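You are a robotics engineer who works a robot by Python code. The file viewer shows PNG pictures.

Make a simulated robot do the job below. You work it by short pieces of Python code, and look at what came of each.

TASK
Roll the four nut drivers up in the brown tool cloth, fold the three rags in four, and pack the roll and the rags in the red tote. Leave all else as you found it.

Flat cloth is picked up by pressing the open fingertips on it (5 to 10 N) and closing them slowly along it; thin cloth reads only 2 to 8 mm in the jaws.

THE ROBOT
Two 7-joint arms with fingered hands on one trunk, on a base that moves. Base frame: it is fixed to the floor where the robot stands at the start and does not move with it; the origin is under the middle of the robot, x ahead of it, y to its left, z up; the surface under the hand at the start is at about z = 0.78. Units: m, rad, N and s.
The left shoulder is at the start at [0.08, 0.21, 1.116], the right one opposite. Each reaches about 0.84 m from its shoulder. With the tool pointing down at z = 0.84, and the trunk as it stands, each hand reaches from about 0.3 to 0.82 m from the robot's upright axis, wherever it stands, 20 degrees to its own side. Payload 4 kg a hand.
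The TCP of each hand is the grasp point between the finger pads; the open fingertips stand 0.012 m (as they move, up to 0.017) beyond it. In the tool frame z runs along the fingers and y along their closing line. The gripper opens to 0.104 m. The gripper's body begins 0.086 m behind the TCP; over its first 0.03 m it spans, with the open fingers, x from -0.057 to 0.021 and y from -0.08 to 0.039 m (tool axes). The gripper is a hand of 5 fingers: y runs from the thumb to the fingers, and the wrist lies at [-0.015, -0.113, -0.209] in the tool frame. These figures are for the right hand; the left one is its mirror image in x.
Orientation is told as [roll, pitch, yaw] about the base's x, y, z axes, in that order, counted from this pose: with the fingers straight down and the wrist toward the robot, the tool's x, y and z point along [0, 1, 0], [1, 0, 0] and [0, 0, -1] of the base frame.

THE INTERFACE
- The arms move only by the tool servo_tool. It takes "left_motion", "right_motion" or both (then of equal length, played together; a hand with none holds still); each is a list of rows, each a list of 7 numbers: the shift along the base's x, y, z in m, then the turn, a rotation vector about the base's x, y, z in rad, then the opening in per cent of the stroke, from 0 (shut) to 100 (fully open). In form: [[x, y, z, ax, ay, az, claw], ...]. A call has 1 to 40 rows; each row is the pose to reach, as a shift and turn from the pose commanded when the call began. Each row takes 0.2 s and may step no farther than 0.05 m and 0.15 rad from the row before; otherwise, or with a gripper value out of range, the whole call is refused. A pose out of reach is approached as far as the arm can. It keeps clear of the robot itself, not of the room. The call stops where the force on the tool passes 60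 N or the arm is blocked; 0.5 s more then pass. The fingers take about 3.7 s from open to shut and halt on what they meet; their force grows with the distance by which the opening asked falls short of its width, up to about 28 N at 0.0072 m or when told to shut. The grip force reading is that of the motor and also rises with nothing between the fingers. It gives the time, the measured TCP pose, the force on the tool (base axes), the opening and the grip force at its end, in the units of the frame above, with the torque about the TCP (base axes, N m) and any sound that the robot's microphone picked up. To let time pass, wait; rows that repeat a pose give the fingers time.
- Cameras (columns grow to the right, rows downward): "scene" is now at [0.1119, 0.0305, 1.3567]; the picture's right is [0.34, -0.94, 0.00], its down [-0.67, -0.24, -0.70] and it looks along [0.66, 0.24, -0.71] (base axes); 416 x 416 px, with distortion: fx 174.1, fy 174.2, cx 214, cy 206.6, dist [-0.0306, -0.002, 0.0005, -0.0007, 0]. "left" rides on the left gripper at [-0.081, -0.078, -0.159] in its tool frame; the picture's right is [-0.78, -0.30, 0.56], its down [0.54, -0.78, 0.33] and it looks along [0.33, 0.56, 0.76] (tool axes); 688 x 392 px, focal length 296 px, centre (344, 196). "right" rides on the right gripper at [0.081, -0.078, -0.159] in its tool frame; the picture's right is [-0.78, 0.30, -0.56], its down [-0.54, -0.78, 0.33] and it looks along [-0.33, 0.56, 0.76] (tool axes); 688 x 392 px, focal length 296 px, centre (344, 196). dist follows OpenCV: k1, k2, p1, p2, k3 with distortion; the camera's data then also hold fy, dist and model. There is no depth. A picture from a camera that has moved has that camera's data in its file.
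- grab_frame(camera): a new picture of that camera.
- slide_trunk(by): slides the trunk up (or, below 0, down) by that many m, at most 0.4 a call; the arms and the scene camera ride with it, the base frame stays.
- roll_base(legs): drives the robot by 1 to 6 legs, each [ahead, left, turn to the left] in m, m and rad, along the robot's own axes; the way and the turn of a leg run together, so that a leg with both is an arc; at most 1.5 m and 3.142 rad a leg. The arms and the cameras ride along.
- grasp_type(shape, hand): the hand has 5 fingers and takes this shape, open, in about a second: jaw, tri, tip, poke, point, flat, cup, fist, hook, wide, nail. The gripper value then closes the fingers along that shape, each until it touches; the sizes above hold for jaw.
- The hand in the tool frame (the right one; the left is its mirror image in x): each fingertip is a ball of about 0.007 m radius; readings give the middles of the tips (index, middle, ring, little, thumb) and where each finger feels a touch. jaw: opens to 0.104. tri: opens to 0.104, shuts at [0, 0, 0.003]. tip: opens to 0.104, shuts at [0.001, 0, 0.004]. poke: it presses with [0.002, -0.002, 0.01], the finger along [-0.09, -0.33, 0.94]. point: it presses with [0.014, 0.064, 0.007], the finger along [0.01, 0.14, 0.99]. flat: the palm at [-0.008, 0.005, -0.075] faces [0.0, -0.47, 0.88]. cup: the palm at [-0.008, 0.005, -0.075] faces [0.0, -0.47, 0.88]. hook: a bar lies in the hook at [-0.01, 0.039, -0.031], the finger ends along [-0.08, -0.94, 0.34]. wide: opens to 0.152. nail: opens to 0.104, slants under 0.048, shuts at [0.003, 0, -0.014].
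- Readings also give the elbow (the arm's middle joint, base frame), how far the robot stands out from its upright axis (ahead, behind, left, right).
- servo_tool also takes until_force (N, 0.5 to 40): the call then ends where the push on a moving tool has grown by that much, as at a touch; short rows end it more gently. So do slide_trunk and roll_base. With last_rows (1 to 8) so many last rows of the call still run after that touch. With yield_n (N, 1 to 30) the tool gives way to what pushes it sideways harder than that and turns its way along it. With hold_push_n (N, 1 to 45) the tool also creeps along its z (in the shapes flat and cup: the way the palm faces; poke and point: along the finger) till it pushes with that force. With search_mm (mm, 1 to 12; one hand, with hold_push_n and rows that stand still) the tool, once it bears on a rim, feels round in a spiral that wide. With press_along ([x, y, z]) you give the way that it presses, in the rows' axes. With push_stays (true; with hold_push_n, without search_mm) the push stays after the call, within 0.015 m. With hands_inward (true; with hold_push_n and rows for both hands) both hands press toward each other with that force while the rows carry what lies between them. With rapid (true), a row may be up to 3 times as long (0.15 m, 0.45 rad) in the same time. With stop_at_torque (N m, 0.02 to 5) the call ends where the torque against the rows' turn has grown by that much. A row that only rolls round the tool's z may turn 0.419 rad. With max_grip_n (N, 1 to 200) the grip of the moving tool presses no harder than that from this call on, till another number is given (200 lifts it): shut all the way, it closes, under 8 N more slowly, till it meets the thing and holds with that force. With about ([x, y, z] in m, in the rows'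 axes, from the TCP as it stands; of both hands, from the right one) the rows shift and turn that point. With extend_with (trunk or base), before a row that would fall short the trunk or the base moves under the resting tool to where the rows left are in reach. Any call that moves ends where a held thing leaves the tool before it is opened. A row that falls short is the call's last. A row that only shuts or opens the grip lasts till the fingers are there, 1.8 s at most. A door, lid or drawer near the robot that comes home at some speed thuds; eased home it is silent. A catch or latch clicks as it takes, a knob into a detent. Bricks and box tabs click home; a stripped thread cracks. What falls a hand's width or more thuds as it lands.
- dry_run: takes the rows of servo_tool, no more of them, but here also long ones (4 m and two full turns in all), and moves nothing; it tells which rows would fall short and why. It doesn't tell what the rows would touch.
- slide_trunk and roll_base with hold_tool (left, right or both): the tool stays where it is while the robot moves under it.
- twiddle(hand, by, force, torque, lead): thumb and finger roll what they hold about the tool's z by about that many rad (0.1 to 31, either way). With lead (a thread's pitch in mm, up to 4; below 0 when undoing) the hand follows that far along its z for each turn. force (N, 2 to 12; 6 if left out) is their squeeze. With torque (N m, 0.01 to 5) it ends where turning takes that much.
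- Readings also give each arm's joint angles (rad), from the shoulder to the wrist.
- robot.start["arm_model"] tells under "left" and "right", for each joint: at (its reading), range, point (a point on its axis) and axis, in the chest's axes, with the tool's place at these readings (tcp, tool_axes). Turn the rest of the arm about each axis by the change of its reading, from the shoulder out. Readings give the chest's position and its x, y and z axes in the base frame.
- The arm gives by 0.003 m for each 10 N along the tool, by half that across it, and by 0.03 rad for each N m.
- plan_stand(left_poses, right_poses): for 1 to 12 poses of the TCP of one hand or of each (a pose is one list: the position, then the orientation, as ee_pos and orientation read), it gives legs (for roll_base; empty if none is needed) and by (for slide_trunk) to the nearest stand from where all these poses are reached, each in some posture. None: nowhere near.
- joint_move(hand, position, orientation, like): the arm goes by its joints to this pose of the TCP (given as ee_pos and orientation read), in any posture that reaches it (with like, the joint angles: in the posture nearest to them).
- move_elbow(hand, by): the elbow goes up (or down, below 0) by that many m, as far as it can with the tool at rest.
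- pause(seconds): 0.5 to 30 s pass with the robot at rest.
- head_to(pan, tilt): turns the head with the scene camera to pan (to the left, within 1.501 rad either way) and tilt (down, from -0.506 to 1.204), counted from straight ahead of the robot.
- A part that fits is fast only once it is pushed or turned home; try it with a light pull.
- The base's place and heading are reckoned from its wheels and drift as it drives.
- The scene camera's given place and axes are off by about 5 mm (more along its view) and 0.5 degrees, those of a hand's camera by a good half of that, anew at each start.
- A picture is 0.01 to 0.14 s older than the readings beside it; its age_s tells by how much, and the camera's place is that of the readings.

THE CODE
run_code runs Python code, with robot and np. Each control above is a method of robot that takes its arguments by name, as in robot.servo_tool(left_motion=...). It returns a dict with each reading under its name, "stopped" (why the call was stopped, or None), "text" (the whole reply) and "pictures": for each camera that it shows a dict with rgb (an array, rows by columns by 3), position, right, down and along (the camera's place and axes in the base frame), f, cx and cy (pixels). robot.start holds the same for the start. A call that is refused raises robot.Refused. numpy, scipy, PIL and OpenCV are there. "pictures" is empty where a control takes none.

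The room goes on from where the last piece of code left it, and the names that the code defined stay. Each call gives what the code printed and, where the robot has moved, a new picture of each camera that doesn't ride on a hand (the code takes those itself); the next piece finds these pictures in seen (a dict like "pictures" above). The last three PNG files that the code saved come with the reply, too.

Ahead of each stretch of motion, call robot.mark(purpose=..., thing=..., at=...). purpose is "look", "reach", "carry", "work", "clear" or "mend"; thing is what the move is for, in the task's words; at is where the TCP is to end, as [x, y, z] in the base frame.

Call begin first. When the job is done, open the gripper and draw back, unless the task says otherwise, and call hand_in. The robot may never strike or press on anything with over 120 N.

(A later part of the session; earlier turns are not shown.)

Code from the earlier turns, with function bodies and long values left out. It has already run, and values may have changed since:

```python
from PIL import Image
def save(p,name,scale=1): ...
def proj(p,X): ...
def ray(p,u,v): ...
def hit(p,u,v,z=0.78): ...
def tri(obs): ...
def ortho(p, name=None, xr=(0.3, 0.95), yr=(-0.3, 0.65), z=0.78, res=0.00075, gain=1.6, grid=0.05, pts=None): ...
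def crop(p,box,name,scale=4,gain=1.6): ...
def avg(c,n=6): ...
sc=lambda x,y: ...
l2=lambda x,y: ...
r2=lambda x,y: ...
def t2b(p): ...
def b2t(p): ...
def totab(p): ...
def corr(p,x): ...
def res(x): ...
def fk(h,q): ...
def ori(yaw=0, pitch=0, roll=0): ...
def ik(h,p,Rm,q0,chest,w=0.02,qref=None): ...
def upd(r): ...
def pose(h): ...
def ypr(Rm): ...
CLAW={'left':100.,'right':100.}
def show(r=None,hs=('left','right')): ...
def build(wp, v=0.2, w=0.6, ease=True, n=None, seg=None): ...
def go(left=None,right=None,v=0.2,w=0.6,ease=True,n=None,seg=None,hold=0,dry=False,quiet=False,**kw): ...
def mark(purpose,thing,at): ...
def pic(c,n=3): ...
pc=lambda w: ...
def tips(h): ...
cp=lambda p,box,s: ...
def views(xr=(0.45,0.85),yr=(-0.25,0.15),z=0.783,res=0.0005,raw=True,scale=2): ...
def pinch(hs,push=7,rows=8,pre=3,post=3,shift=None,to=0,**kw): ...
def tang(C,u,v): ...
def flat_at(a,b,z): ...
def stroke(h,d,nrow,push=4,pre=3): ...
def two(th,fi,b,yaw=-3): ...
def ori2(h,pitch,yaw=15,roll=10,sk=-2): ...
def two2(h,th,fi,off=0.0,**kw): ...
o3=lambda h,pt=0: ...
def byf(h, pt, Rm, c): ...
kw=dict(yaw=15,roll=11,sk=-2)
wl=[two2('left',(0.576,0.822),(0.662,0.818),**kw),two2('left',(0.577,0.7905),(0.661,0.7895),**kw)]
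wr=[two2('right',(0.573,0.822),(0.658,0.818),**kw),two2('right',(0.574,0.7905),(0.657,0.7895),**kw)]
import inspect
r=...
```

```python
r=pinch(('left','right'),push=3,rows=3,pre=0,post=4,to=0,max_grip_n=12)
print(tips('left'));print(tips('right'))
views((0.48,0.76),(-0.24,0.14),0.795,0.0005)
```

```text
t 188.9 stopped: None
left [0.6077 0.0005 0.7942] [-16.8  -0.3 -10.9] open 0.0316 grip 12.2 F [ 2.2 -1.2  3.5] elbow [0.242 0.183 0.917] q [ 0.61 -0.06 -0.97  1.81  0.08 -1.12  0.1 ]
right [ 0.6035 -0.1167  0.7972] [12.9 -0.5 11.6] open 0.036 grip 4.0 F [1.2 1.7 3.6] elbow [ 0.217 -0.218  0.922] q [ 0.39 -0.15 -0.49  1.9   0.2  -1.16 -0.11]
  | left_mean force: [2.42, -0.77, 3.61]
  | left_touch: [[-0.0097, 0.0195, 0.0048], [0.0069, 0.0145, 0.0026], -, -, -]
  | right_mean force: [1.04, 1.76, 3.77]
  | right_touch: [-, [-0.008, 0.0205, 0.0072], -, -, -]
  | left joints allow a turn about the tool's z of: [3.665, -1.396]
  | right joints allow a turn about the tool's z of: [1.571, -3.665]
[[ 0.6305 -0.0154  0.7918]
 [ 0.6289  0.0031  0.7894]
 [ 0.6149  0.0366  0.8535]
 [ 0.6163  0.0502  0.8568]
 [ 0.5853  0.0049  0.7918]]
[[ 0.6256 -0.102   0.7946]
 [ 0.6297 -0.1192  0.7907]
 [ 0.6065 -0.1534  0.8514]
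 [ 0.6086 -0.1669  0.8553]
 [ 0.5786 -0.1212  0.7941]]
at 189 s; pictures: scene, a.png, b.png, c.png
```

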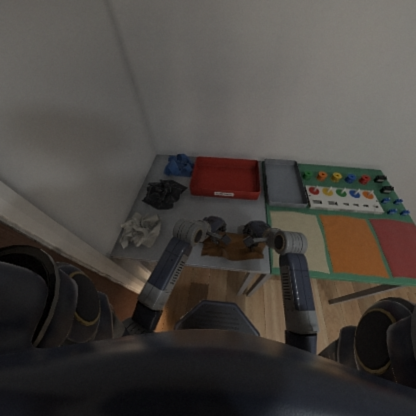

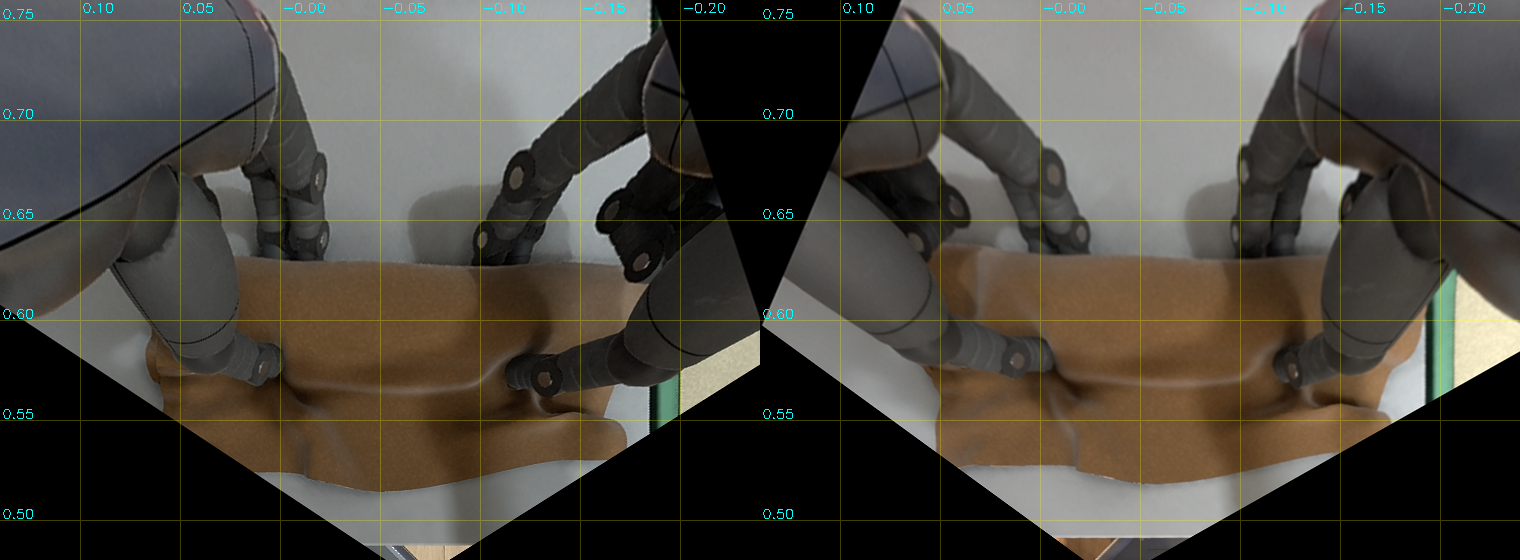

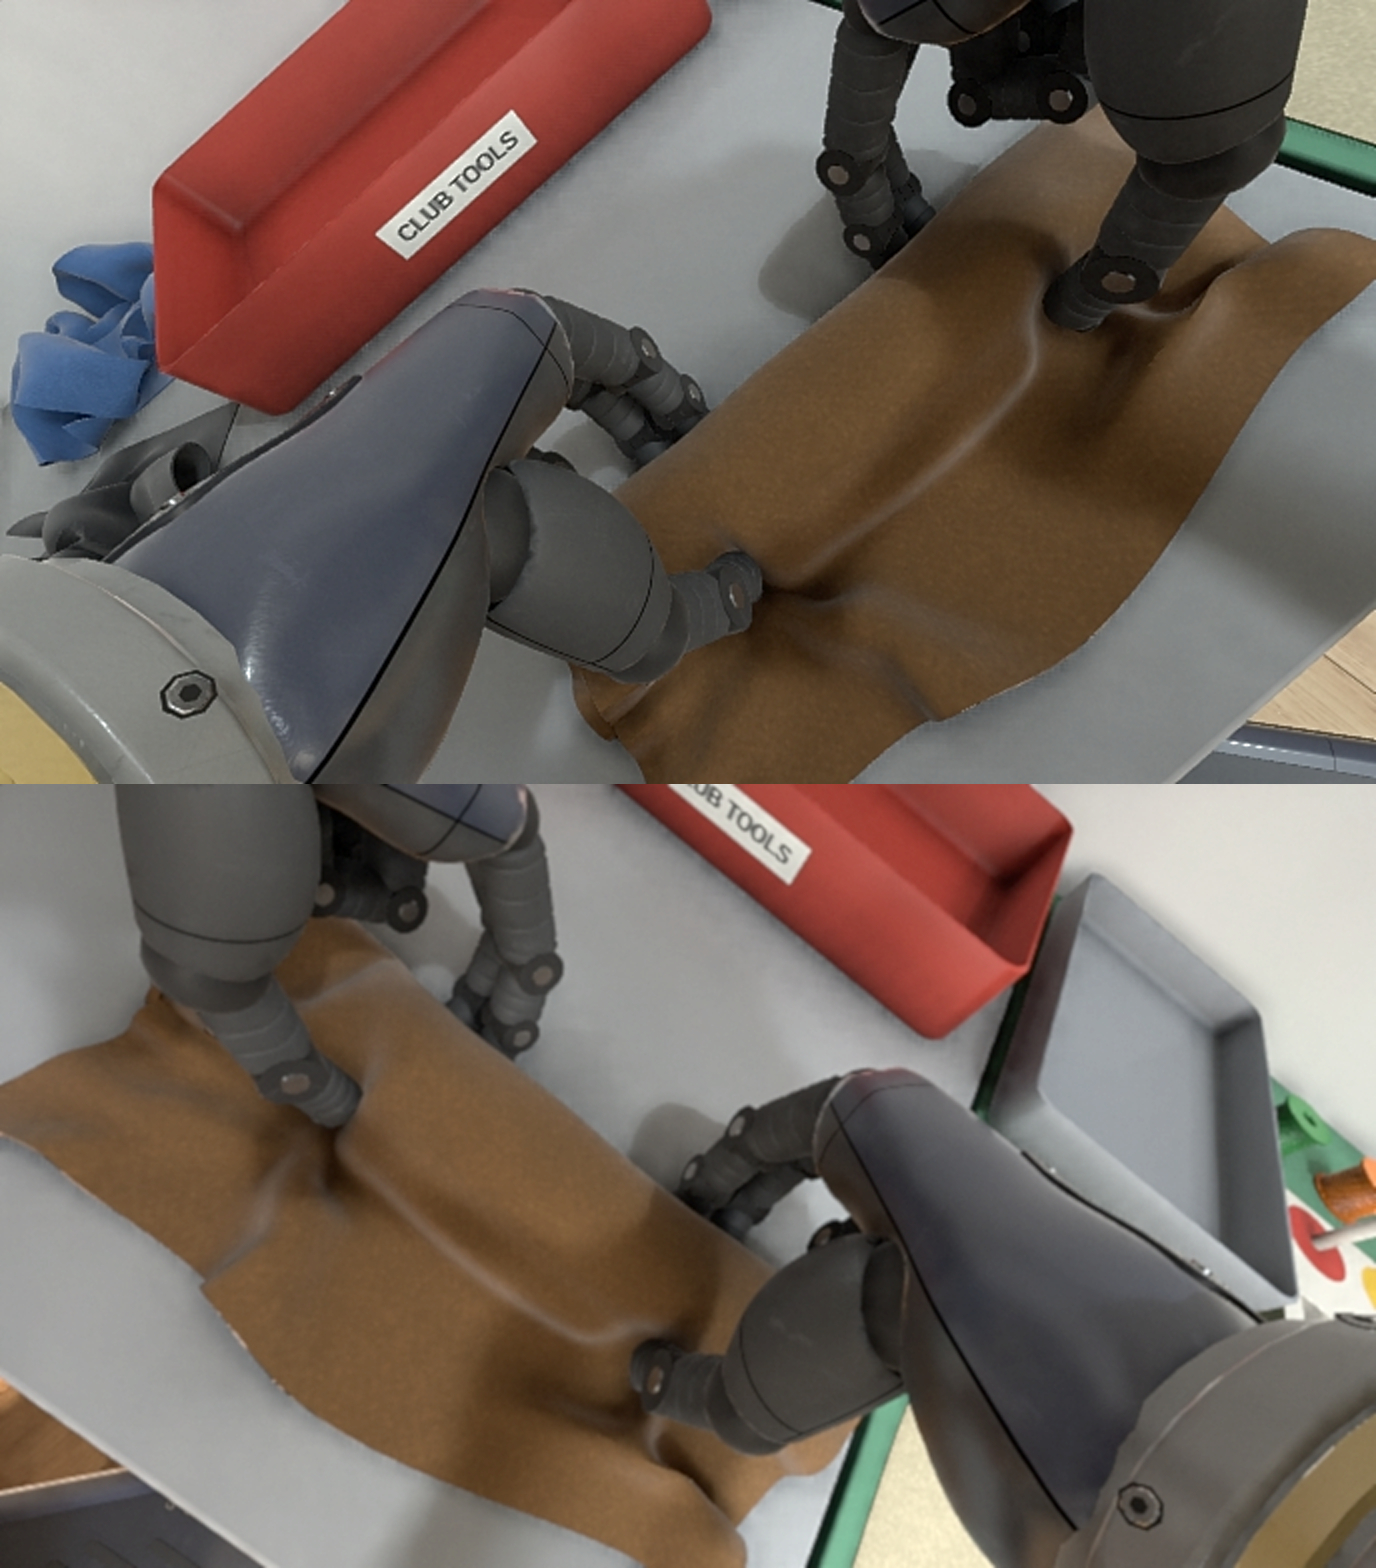

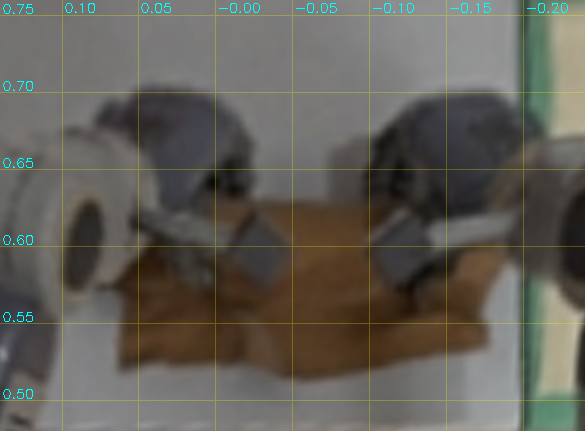

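```python
mark('carry','the roll',(0.89,0.0,0.80))
pl,Rl=pose('left');pr,Rr=pose('right')
r=go(left=[(pl+[0.002,0,0.04],None,None)],right=[(pr+[0.002,0,0.04],None,None)],n=6,hold=2)
print(tips('left'));print(tips('right'))
views((0.48,0.76),(-0.24,0.14),0.83,0.0005)
```

```text
t 190.5 stopped: stopped in row 7 (right hand): the held thing left the tool; the commanded pose is now the measured one
left [0.6086 0.0008 0.8328] [-17.   -0.5 -10.8] open 0.0157 grip 12.1 F [-1.6 -1.  -1.7] elbow [0.267 0.2   0.916] q [ 0.57  0.03 -1.    1.9   0.1  -1.26  0.2 ]
right [ 0.6057 -0.1173  0.8358] [12.8 -0.6 11.6] open 0.0151 grip 0.1 F [ 0.4  0.9 -1.1] elbow [ 0.235 -0.226  0.918] q [ 0.38 -0.08 -0.5   1.99  0.2  -1.3  -0.04]
  | left_touch: [[-0.0096, 0.0092, 0.0025], -, -, -, -]
  | left joints allow a turn about the tool's z of: [3.665, -1.222]
  | right joints allow a turn about the tool's z of: [1.222, -3.665]
  | stopped in row 7 (right hand): the held thing left the tool; the commanded pose is now the measured one
[[ 0.6209 -0.0115  0.83  ]
 [ 0.619   0.0065  0.8304]
 [ 0.6163  0.0375  0.8923]
 [ 0.6176  0.0503  0.8955]
 [ 0.5978  0.002   0.8316]]
[[ 0.619  -0.1048  0.8337]
 [ 0.6224 -0.1212  0.8303]
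 [ 0.6071 -0.1541  0.8877]
 [ 0.609  -0.166   0.8917]
 [ 0.5939 -0.1194  0.8341]]
at 191 s; pictures: scene, a.png, b.png, c.png
```

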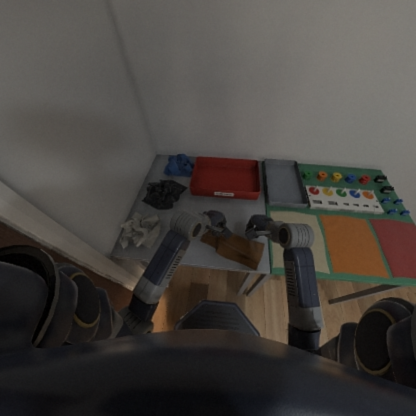

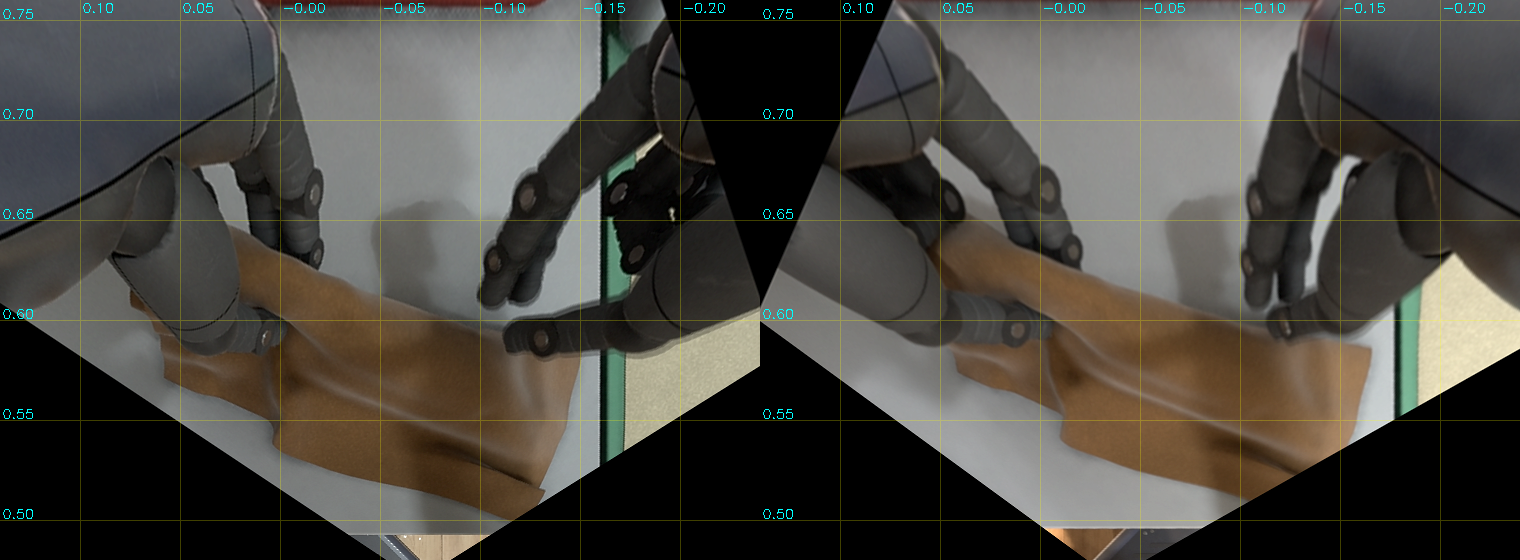

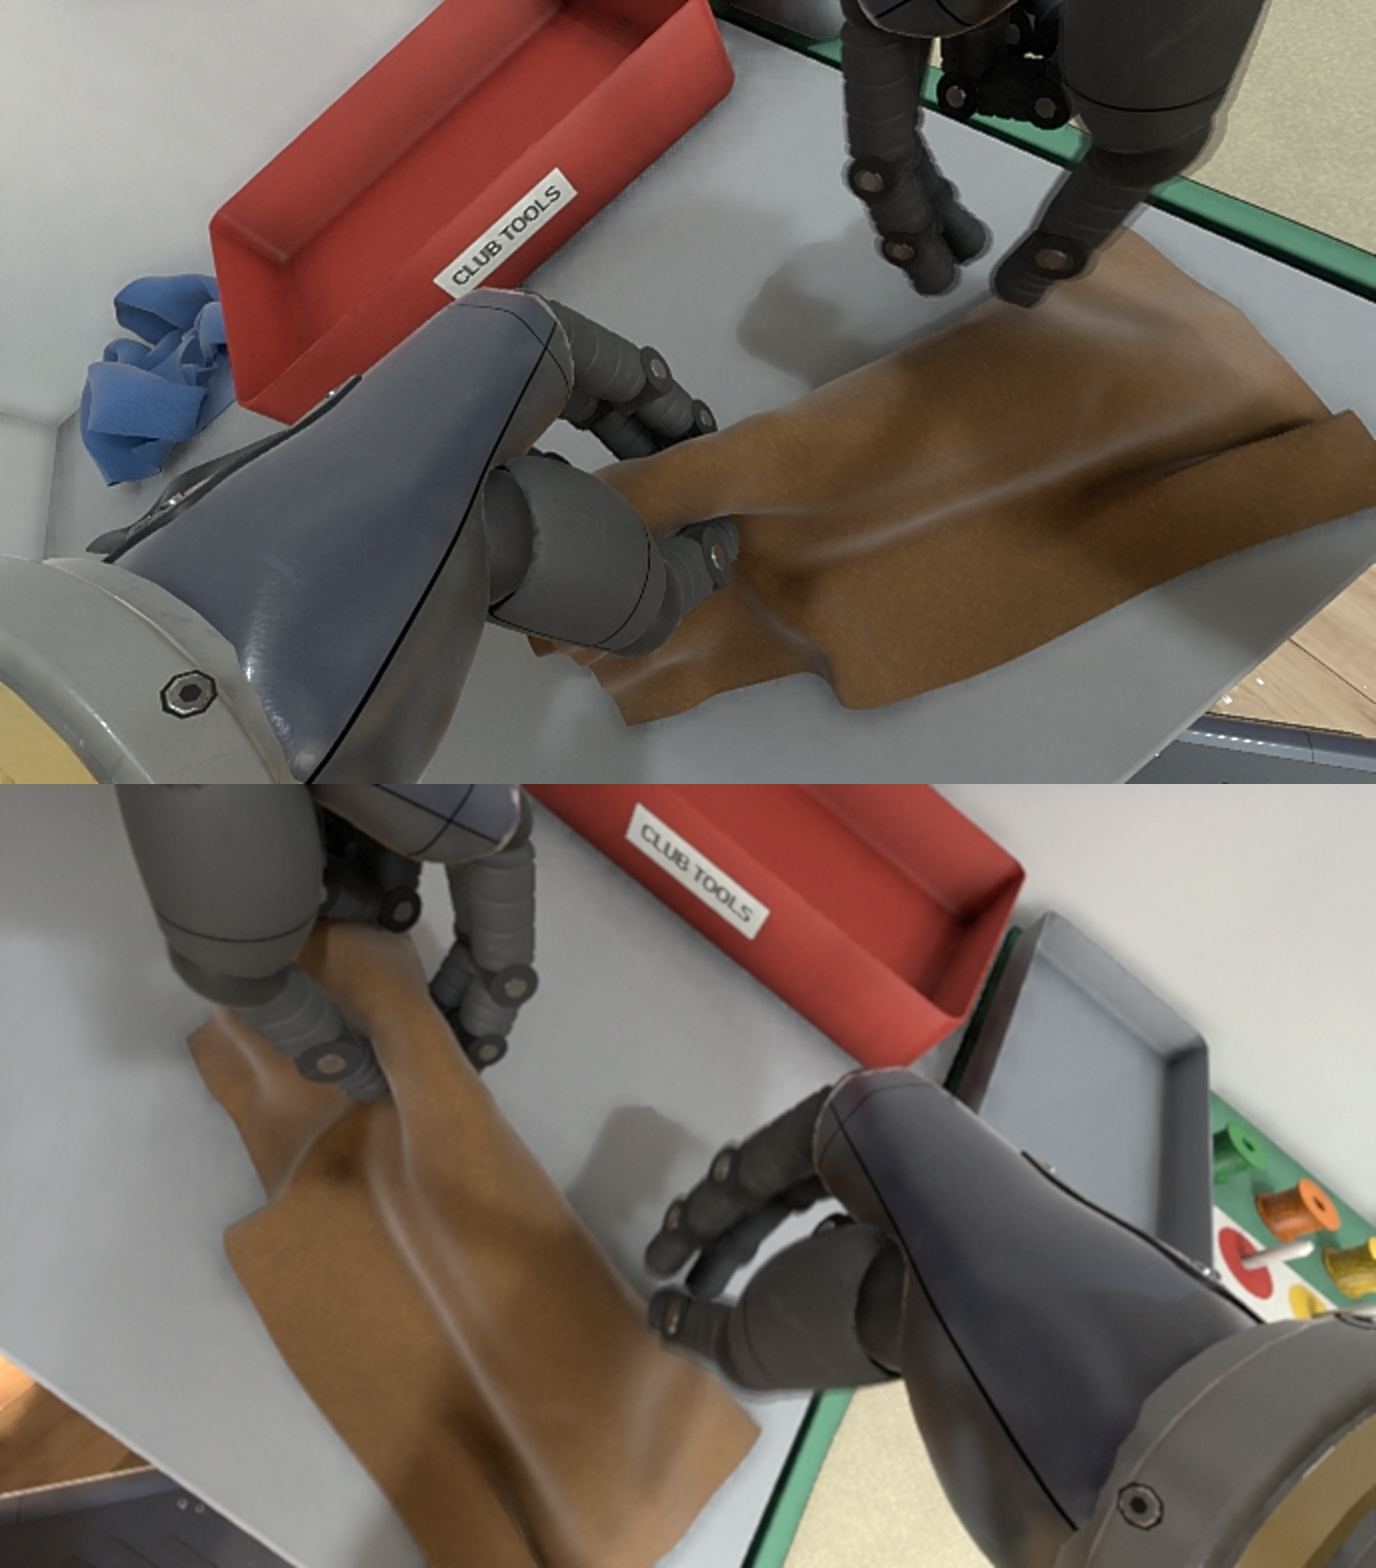

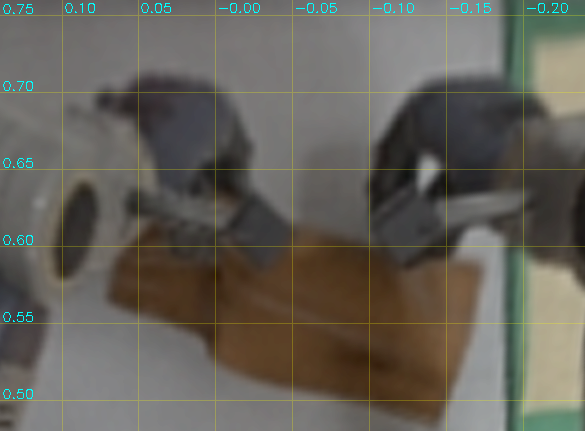

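```python
views((0.46,0.70),(-0.24,0.14),0.79,0.0005,raw=False)
s=robot.start['pictures']['scene']['rgb']
print(s.shape)
import os;print([f for f in os.listdir('.') if f.endswith('.png')])
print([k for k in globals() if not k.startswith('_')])
im=Image.fromarray(s).crop((190,190,330,300)).resize((1120,880),Image.BICUBIC)
Image.fromarray(np.clip(np.array(im)*1.8,0,255).astype('uint8')).save('b.png')
```

```text
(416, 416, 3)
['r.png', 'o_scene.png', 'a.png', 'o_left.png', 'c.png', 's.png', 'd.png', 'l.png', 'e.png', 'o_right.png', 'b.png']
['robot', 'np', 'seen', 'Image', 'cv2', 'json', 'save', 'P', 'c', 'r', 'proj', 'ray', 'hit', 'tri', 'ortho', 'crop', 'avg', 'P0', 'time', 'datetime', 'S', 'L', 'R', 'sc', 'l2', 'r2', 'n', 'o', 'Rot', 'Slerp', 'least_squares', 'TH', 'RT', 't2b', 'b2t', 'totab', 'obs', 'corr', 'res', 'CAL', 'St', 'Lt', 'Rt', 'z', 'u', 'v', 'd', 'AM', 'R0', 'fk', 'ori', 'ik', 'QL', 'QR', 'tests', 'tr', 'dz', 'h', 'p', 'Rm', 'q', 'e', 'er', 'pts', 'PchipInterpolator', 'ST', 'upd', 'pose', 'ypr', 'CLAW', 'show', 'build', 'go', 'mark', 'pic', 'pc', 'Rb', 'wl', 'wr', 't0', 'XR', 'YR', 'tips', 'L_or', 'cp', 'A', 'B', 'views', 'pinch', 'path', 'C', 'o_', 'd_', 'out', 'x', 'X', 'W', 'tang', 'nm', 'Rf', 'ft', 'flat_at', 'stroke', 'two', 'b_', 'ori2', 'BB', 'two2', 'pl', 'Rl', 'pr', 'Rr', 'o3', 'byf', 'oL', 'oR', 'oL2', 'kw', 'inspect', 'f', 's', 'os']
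at 191 s; pictures: a.png, c.png, b.png
```

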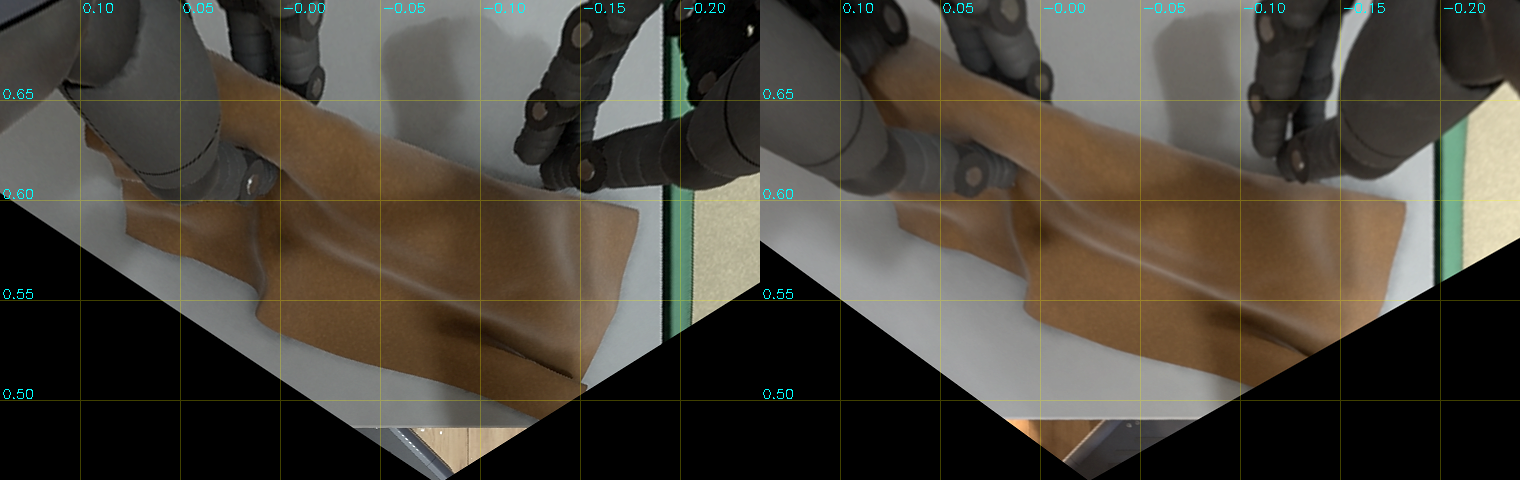

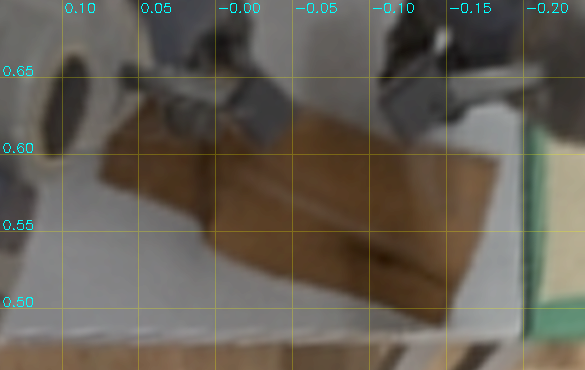

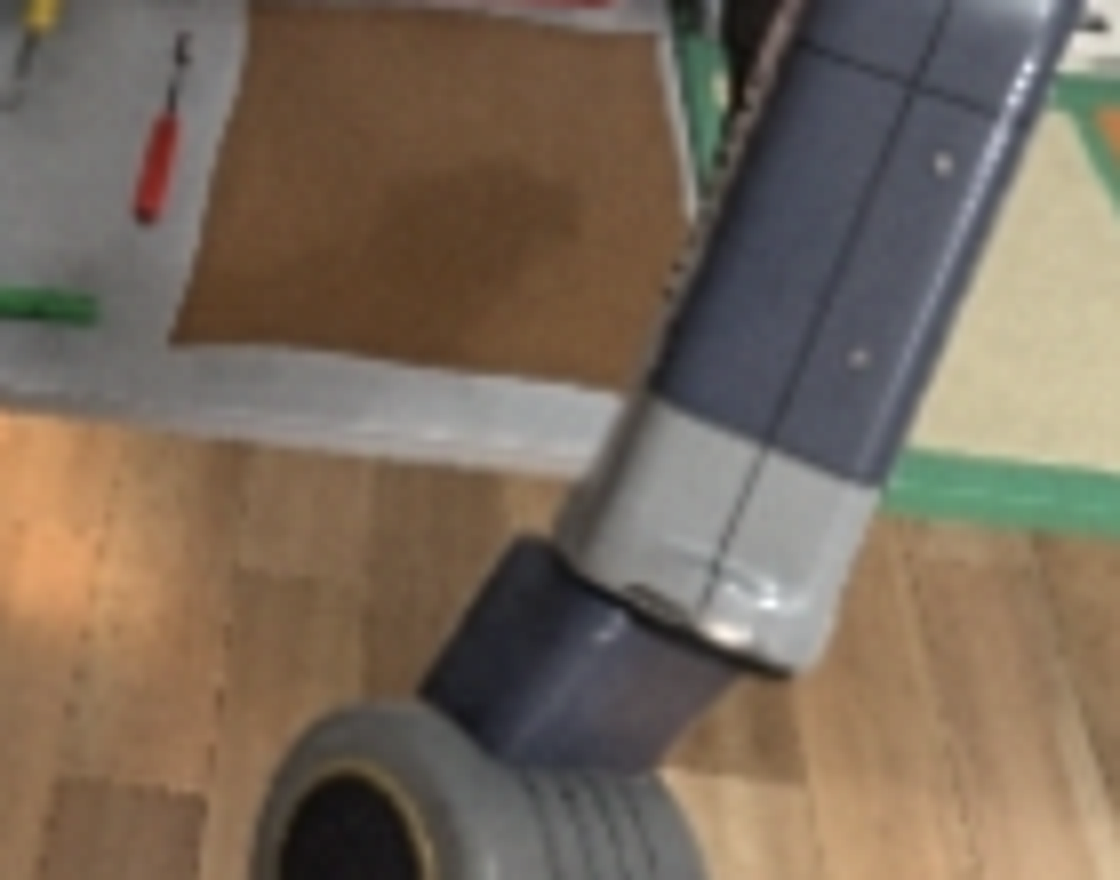

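```python
import os,time
for f in sorted([f for f in os.listdir('.') if f.endswith('.png')],key=os.path.getmtime):
    print(f,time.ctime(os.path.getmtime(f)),Image.open(f).size)
ims=[Image.open(f).convert('RGB') for f in ('d.png','e.png','l.png','r.png','s.png','o_left.png','o_right.png','o_scene.png')]
ims=[i.resize((int(i.size[0]*400/i.size[1]),400)) for i in ims]
Wd=max(sum(i.size[0] for i in ims[k:k+2]) for k in range(0,8,2))
m=Image.new('RGB',(Wd,1600))
for k in range(4):
    m.paste(ims[2*k],(0,400*k));m.paste(ims[2*k+1],(ims[2*k].size[0],400*k))
m.save('m.png')
```

```text
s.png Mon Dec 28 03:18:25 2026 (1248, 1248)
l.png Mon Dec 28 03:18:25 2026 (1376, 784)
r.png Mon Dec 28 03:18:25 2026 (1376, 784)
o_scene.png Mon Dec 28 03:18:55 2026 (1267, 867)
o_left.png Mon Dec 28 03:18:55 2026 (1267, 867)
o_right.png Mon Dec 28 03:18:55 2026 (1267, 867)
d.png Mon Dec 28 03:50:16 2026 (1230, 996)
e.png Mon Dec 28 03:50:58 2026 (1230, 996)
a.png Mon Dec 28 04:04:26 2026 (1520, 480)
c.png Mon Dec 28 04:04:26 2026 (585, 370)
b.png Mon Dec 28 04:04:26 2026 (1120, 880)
at 191 s; pictures: m.png
```

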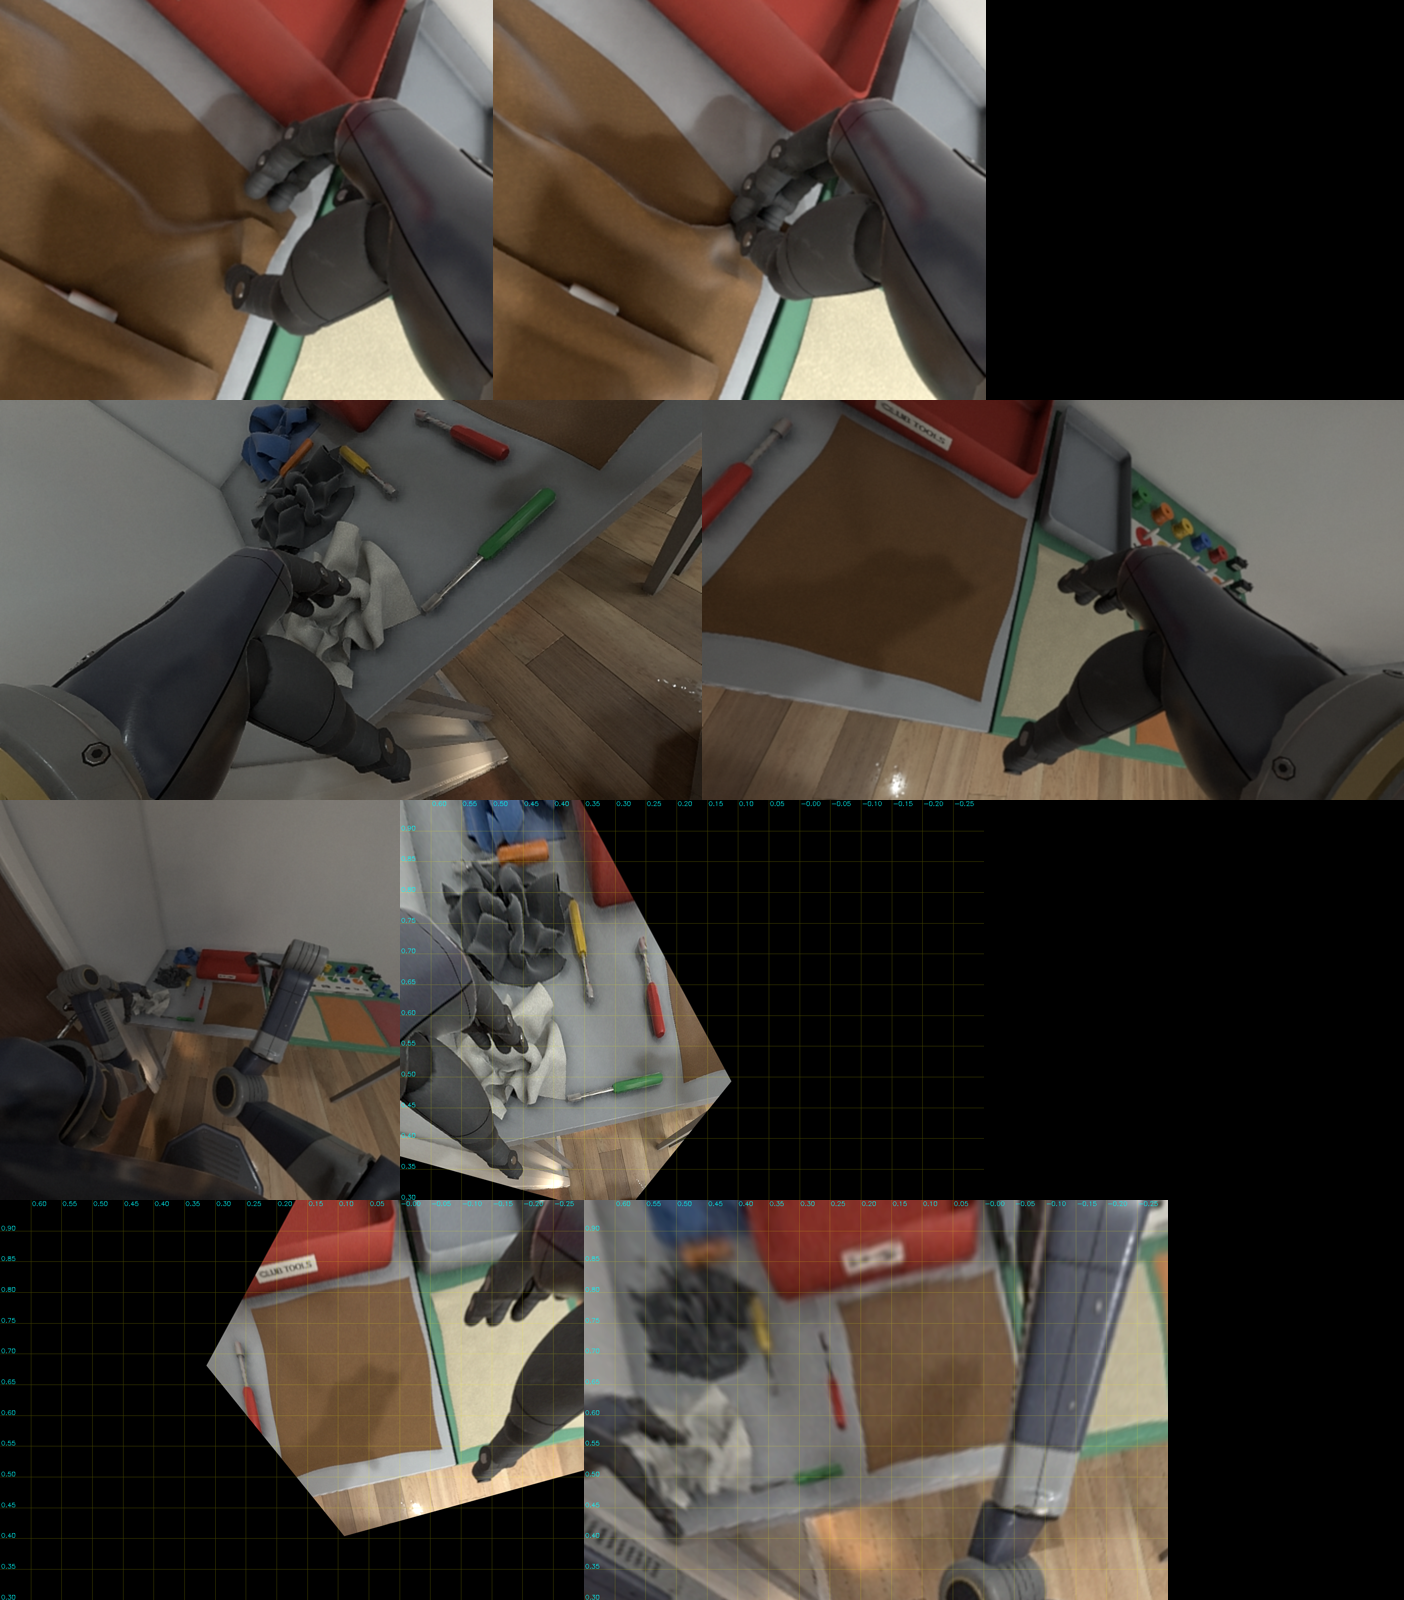

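```python
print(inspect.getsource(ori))
def campos(h,p,Rm): return np.array(p)+Rm@np.array([0.081 if h=='right' else -0.081,-0.078,-0.159])
pl,Rl=pose('left')
Rt_=ori(-12,0,12);tg=np.array([0.565,-0.149,0.7965])
print(campos('left',pl,Rl),campos('right',tg,Rt_),np.linalg.norm(campos('left',pl,Rl)-campos('right',tg,Rt_)))
pr,Rr=pose('right');print(np.linalg.norm(campos('left',pl,Rl)-campos('right',pr,Rr)))
mark('mend','the roll',tg)
r=go(right=[(np.array([0.575,-0.149,0.832]),ori(-6,0,12),70),(tg+[0,0,0.012],Rt_,84),(tg,Rt_,84)],seg=[9,3,3])
print(tips('right'))
views((0.46,0.70),(-0.24,0.14),0.79,0.0005)
```

```text
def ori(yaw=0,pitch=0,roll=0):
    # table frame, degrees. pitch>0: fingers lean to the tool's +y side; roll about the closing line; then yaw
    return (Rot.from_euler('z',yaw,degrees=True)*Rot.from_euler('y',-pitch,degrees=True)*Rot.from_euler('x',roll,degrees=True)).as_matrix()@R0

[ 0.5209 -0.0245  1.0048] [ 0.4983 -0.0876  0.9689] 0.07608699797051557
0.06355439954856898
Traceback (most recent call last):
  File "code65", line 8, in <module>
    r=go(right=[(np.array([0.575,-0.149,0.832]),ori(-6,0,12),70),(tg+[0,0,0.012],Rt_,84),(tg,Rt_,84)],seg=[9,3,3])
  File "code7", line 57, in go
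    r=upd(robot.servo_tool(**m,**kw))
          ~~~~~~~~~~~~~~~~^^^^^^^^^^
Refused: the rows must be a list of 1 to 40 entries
at 191 s; pictures: none, as the robot has not moved
```

```python
mark('mend','the roll',tg)
r=go(right=[(np.array([0.575,-0.149,0.832]),ori(-6,0,12),66),(tg+[0,0,0.012],Rt_,84),(tg,Rt_,84)],seg=[1.9,0.7,0.5])
print(tips('right'))
views((0.46,0.70),(-0.24,0.14),0.79,0.0005)
```

```text
t 195.3 stopped: None
right [ 0.5646 -0.1489  0.7966] [-12.   -0.3  12. ] open 0.0876 grip 0.0 F [1.2 2.1 1.2] elbow [ 0.145 -0.186  0.95 ] q [ 0.41 -0.43 -0.49  2.05 -0.17 -1.    0.3 ]
  | left_touch: [[-0.0099, 0.0076, 0.0012], -, -, -, -]
  | right joints allow a turn about the tool's z of: [0.873, -4.538]
[[ 0.6165 -0.1491  0.7944]
 [ 0.6126 -0.1674  0.7904]
 [ 0.5495 -0.1818  0.8468]
 [ 0.5466 -0.1948  0.8497]
 [ 0.5131 -0.1377  0.7942]]
at 195 s; pictures: scene, a.png, b.png, c.png
```

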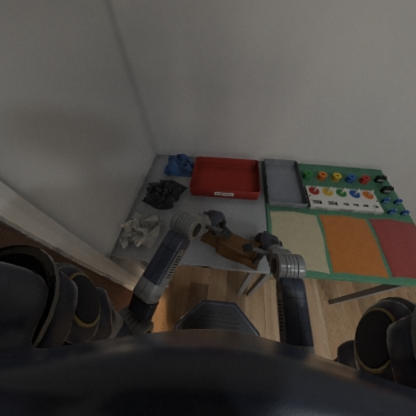

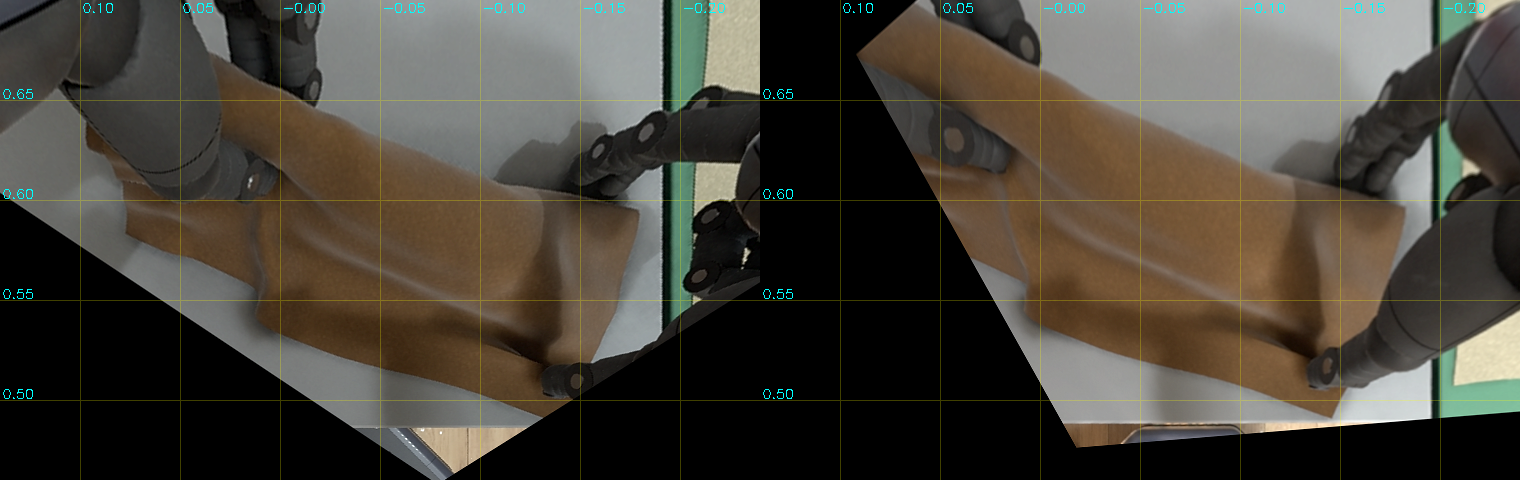

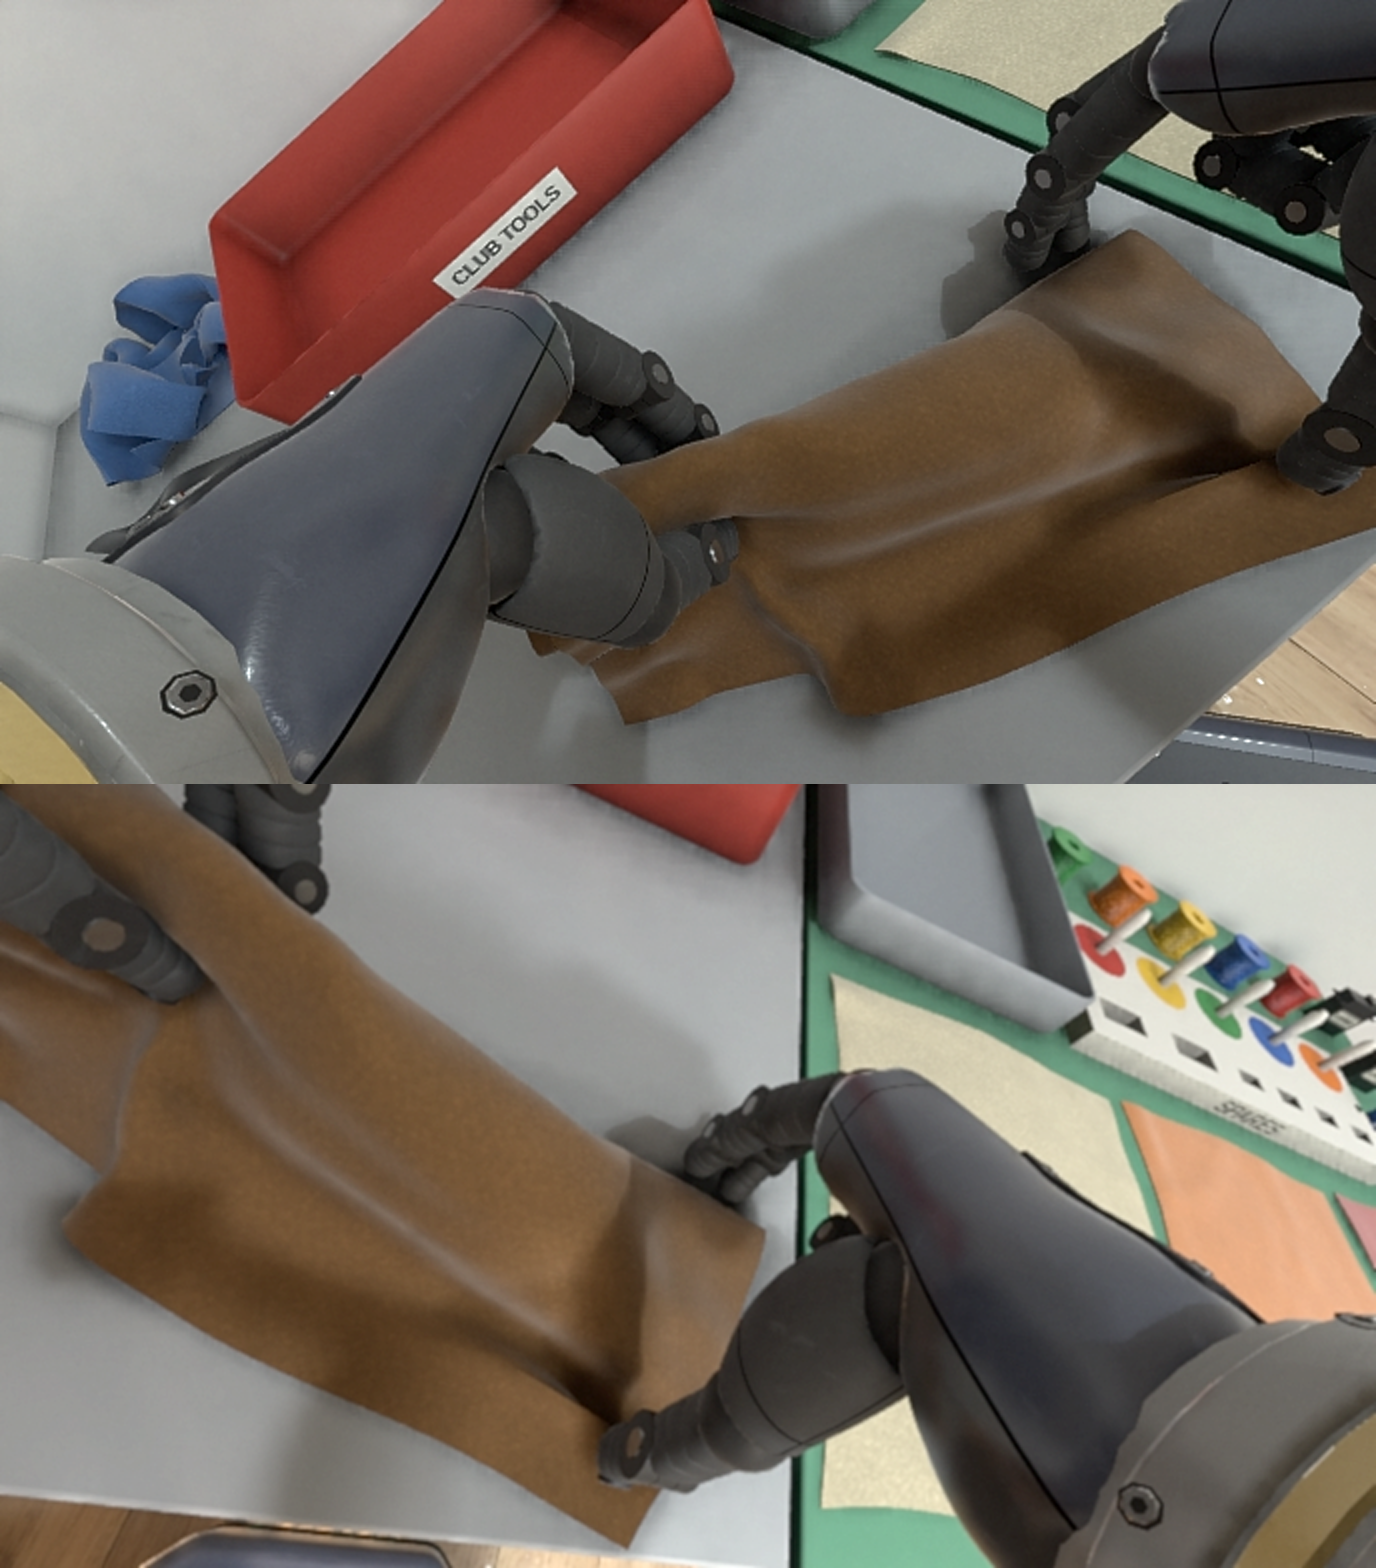

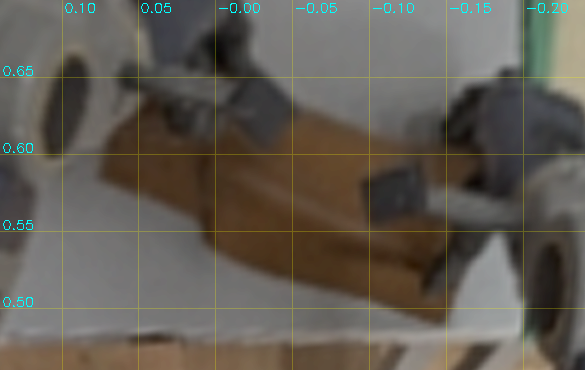

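```python
mark('work','the roll',tg)
r=pinch(('right',),push=5,rows=16,pre=2,post=3,shift={'right':np.array([0.001,0.002,0])},to=0,max_grip_n=16)
show(None,('left',))
print(tips('right'))
views((0.46,0.70),(-0.24,0.14),0.79,0.0005)
```

```text
t 202.2 stopped: None
right [ 0.567  -0.1473  0.7922] [-12.1  -0.   11.9] open 0.0125 grip 15.8 F [ 1.7 -1.   5.3] elbow [ 0.145 -0.187  0.95 ] q [ 0.41 -0.42 -0.5   2.03 -0.18 -0.98  0.31]
  | left_mean force: [-1.2, 0.02, -1.22]
  | left_touch: [[-0.0111, 0.0082, -0.0003], -, -, -, -]
  | right_mean force: [1.83, -0.59, 5.71]
  | right_touch: [-, [-0.0132, 0.0083, 0.01], -, -, -]
  | right joints allow a turn about the tool's z of: [0.873, -2.269]
left [0.6088 0.0013 0.8327] [-17.   -0.5 -10.8] open 0.007 grip 11.9 F [-1.1  0.4 -1.2] elbow [0.267 0.201 0.916] q [ 0.57  0.03 -1.    1.9   0.1  -1.26  0.2 ]
[[ 0.5799 -0.141   0.7909]
 [ 0.5765 -0.1568  0.788 ]
 [ 0.5554 -0.184   0.851 ]
 [ 0.5512 -0.1956  0.8544]
 [ 0.5609 -0.1463  0.7922]]
at 202 s; pictures: scene, a.png, b.png, c.png
```

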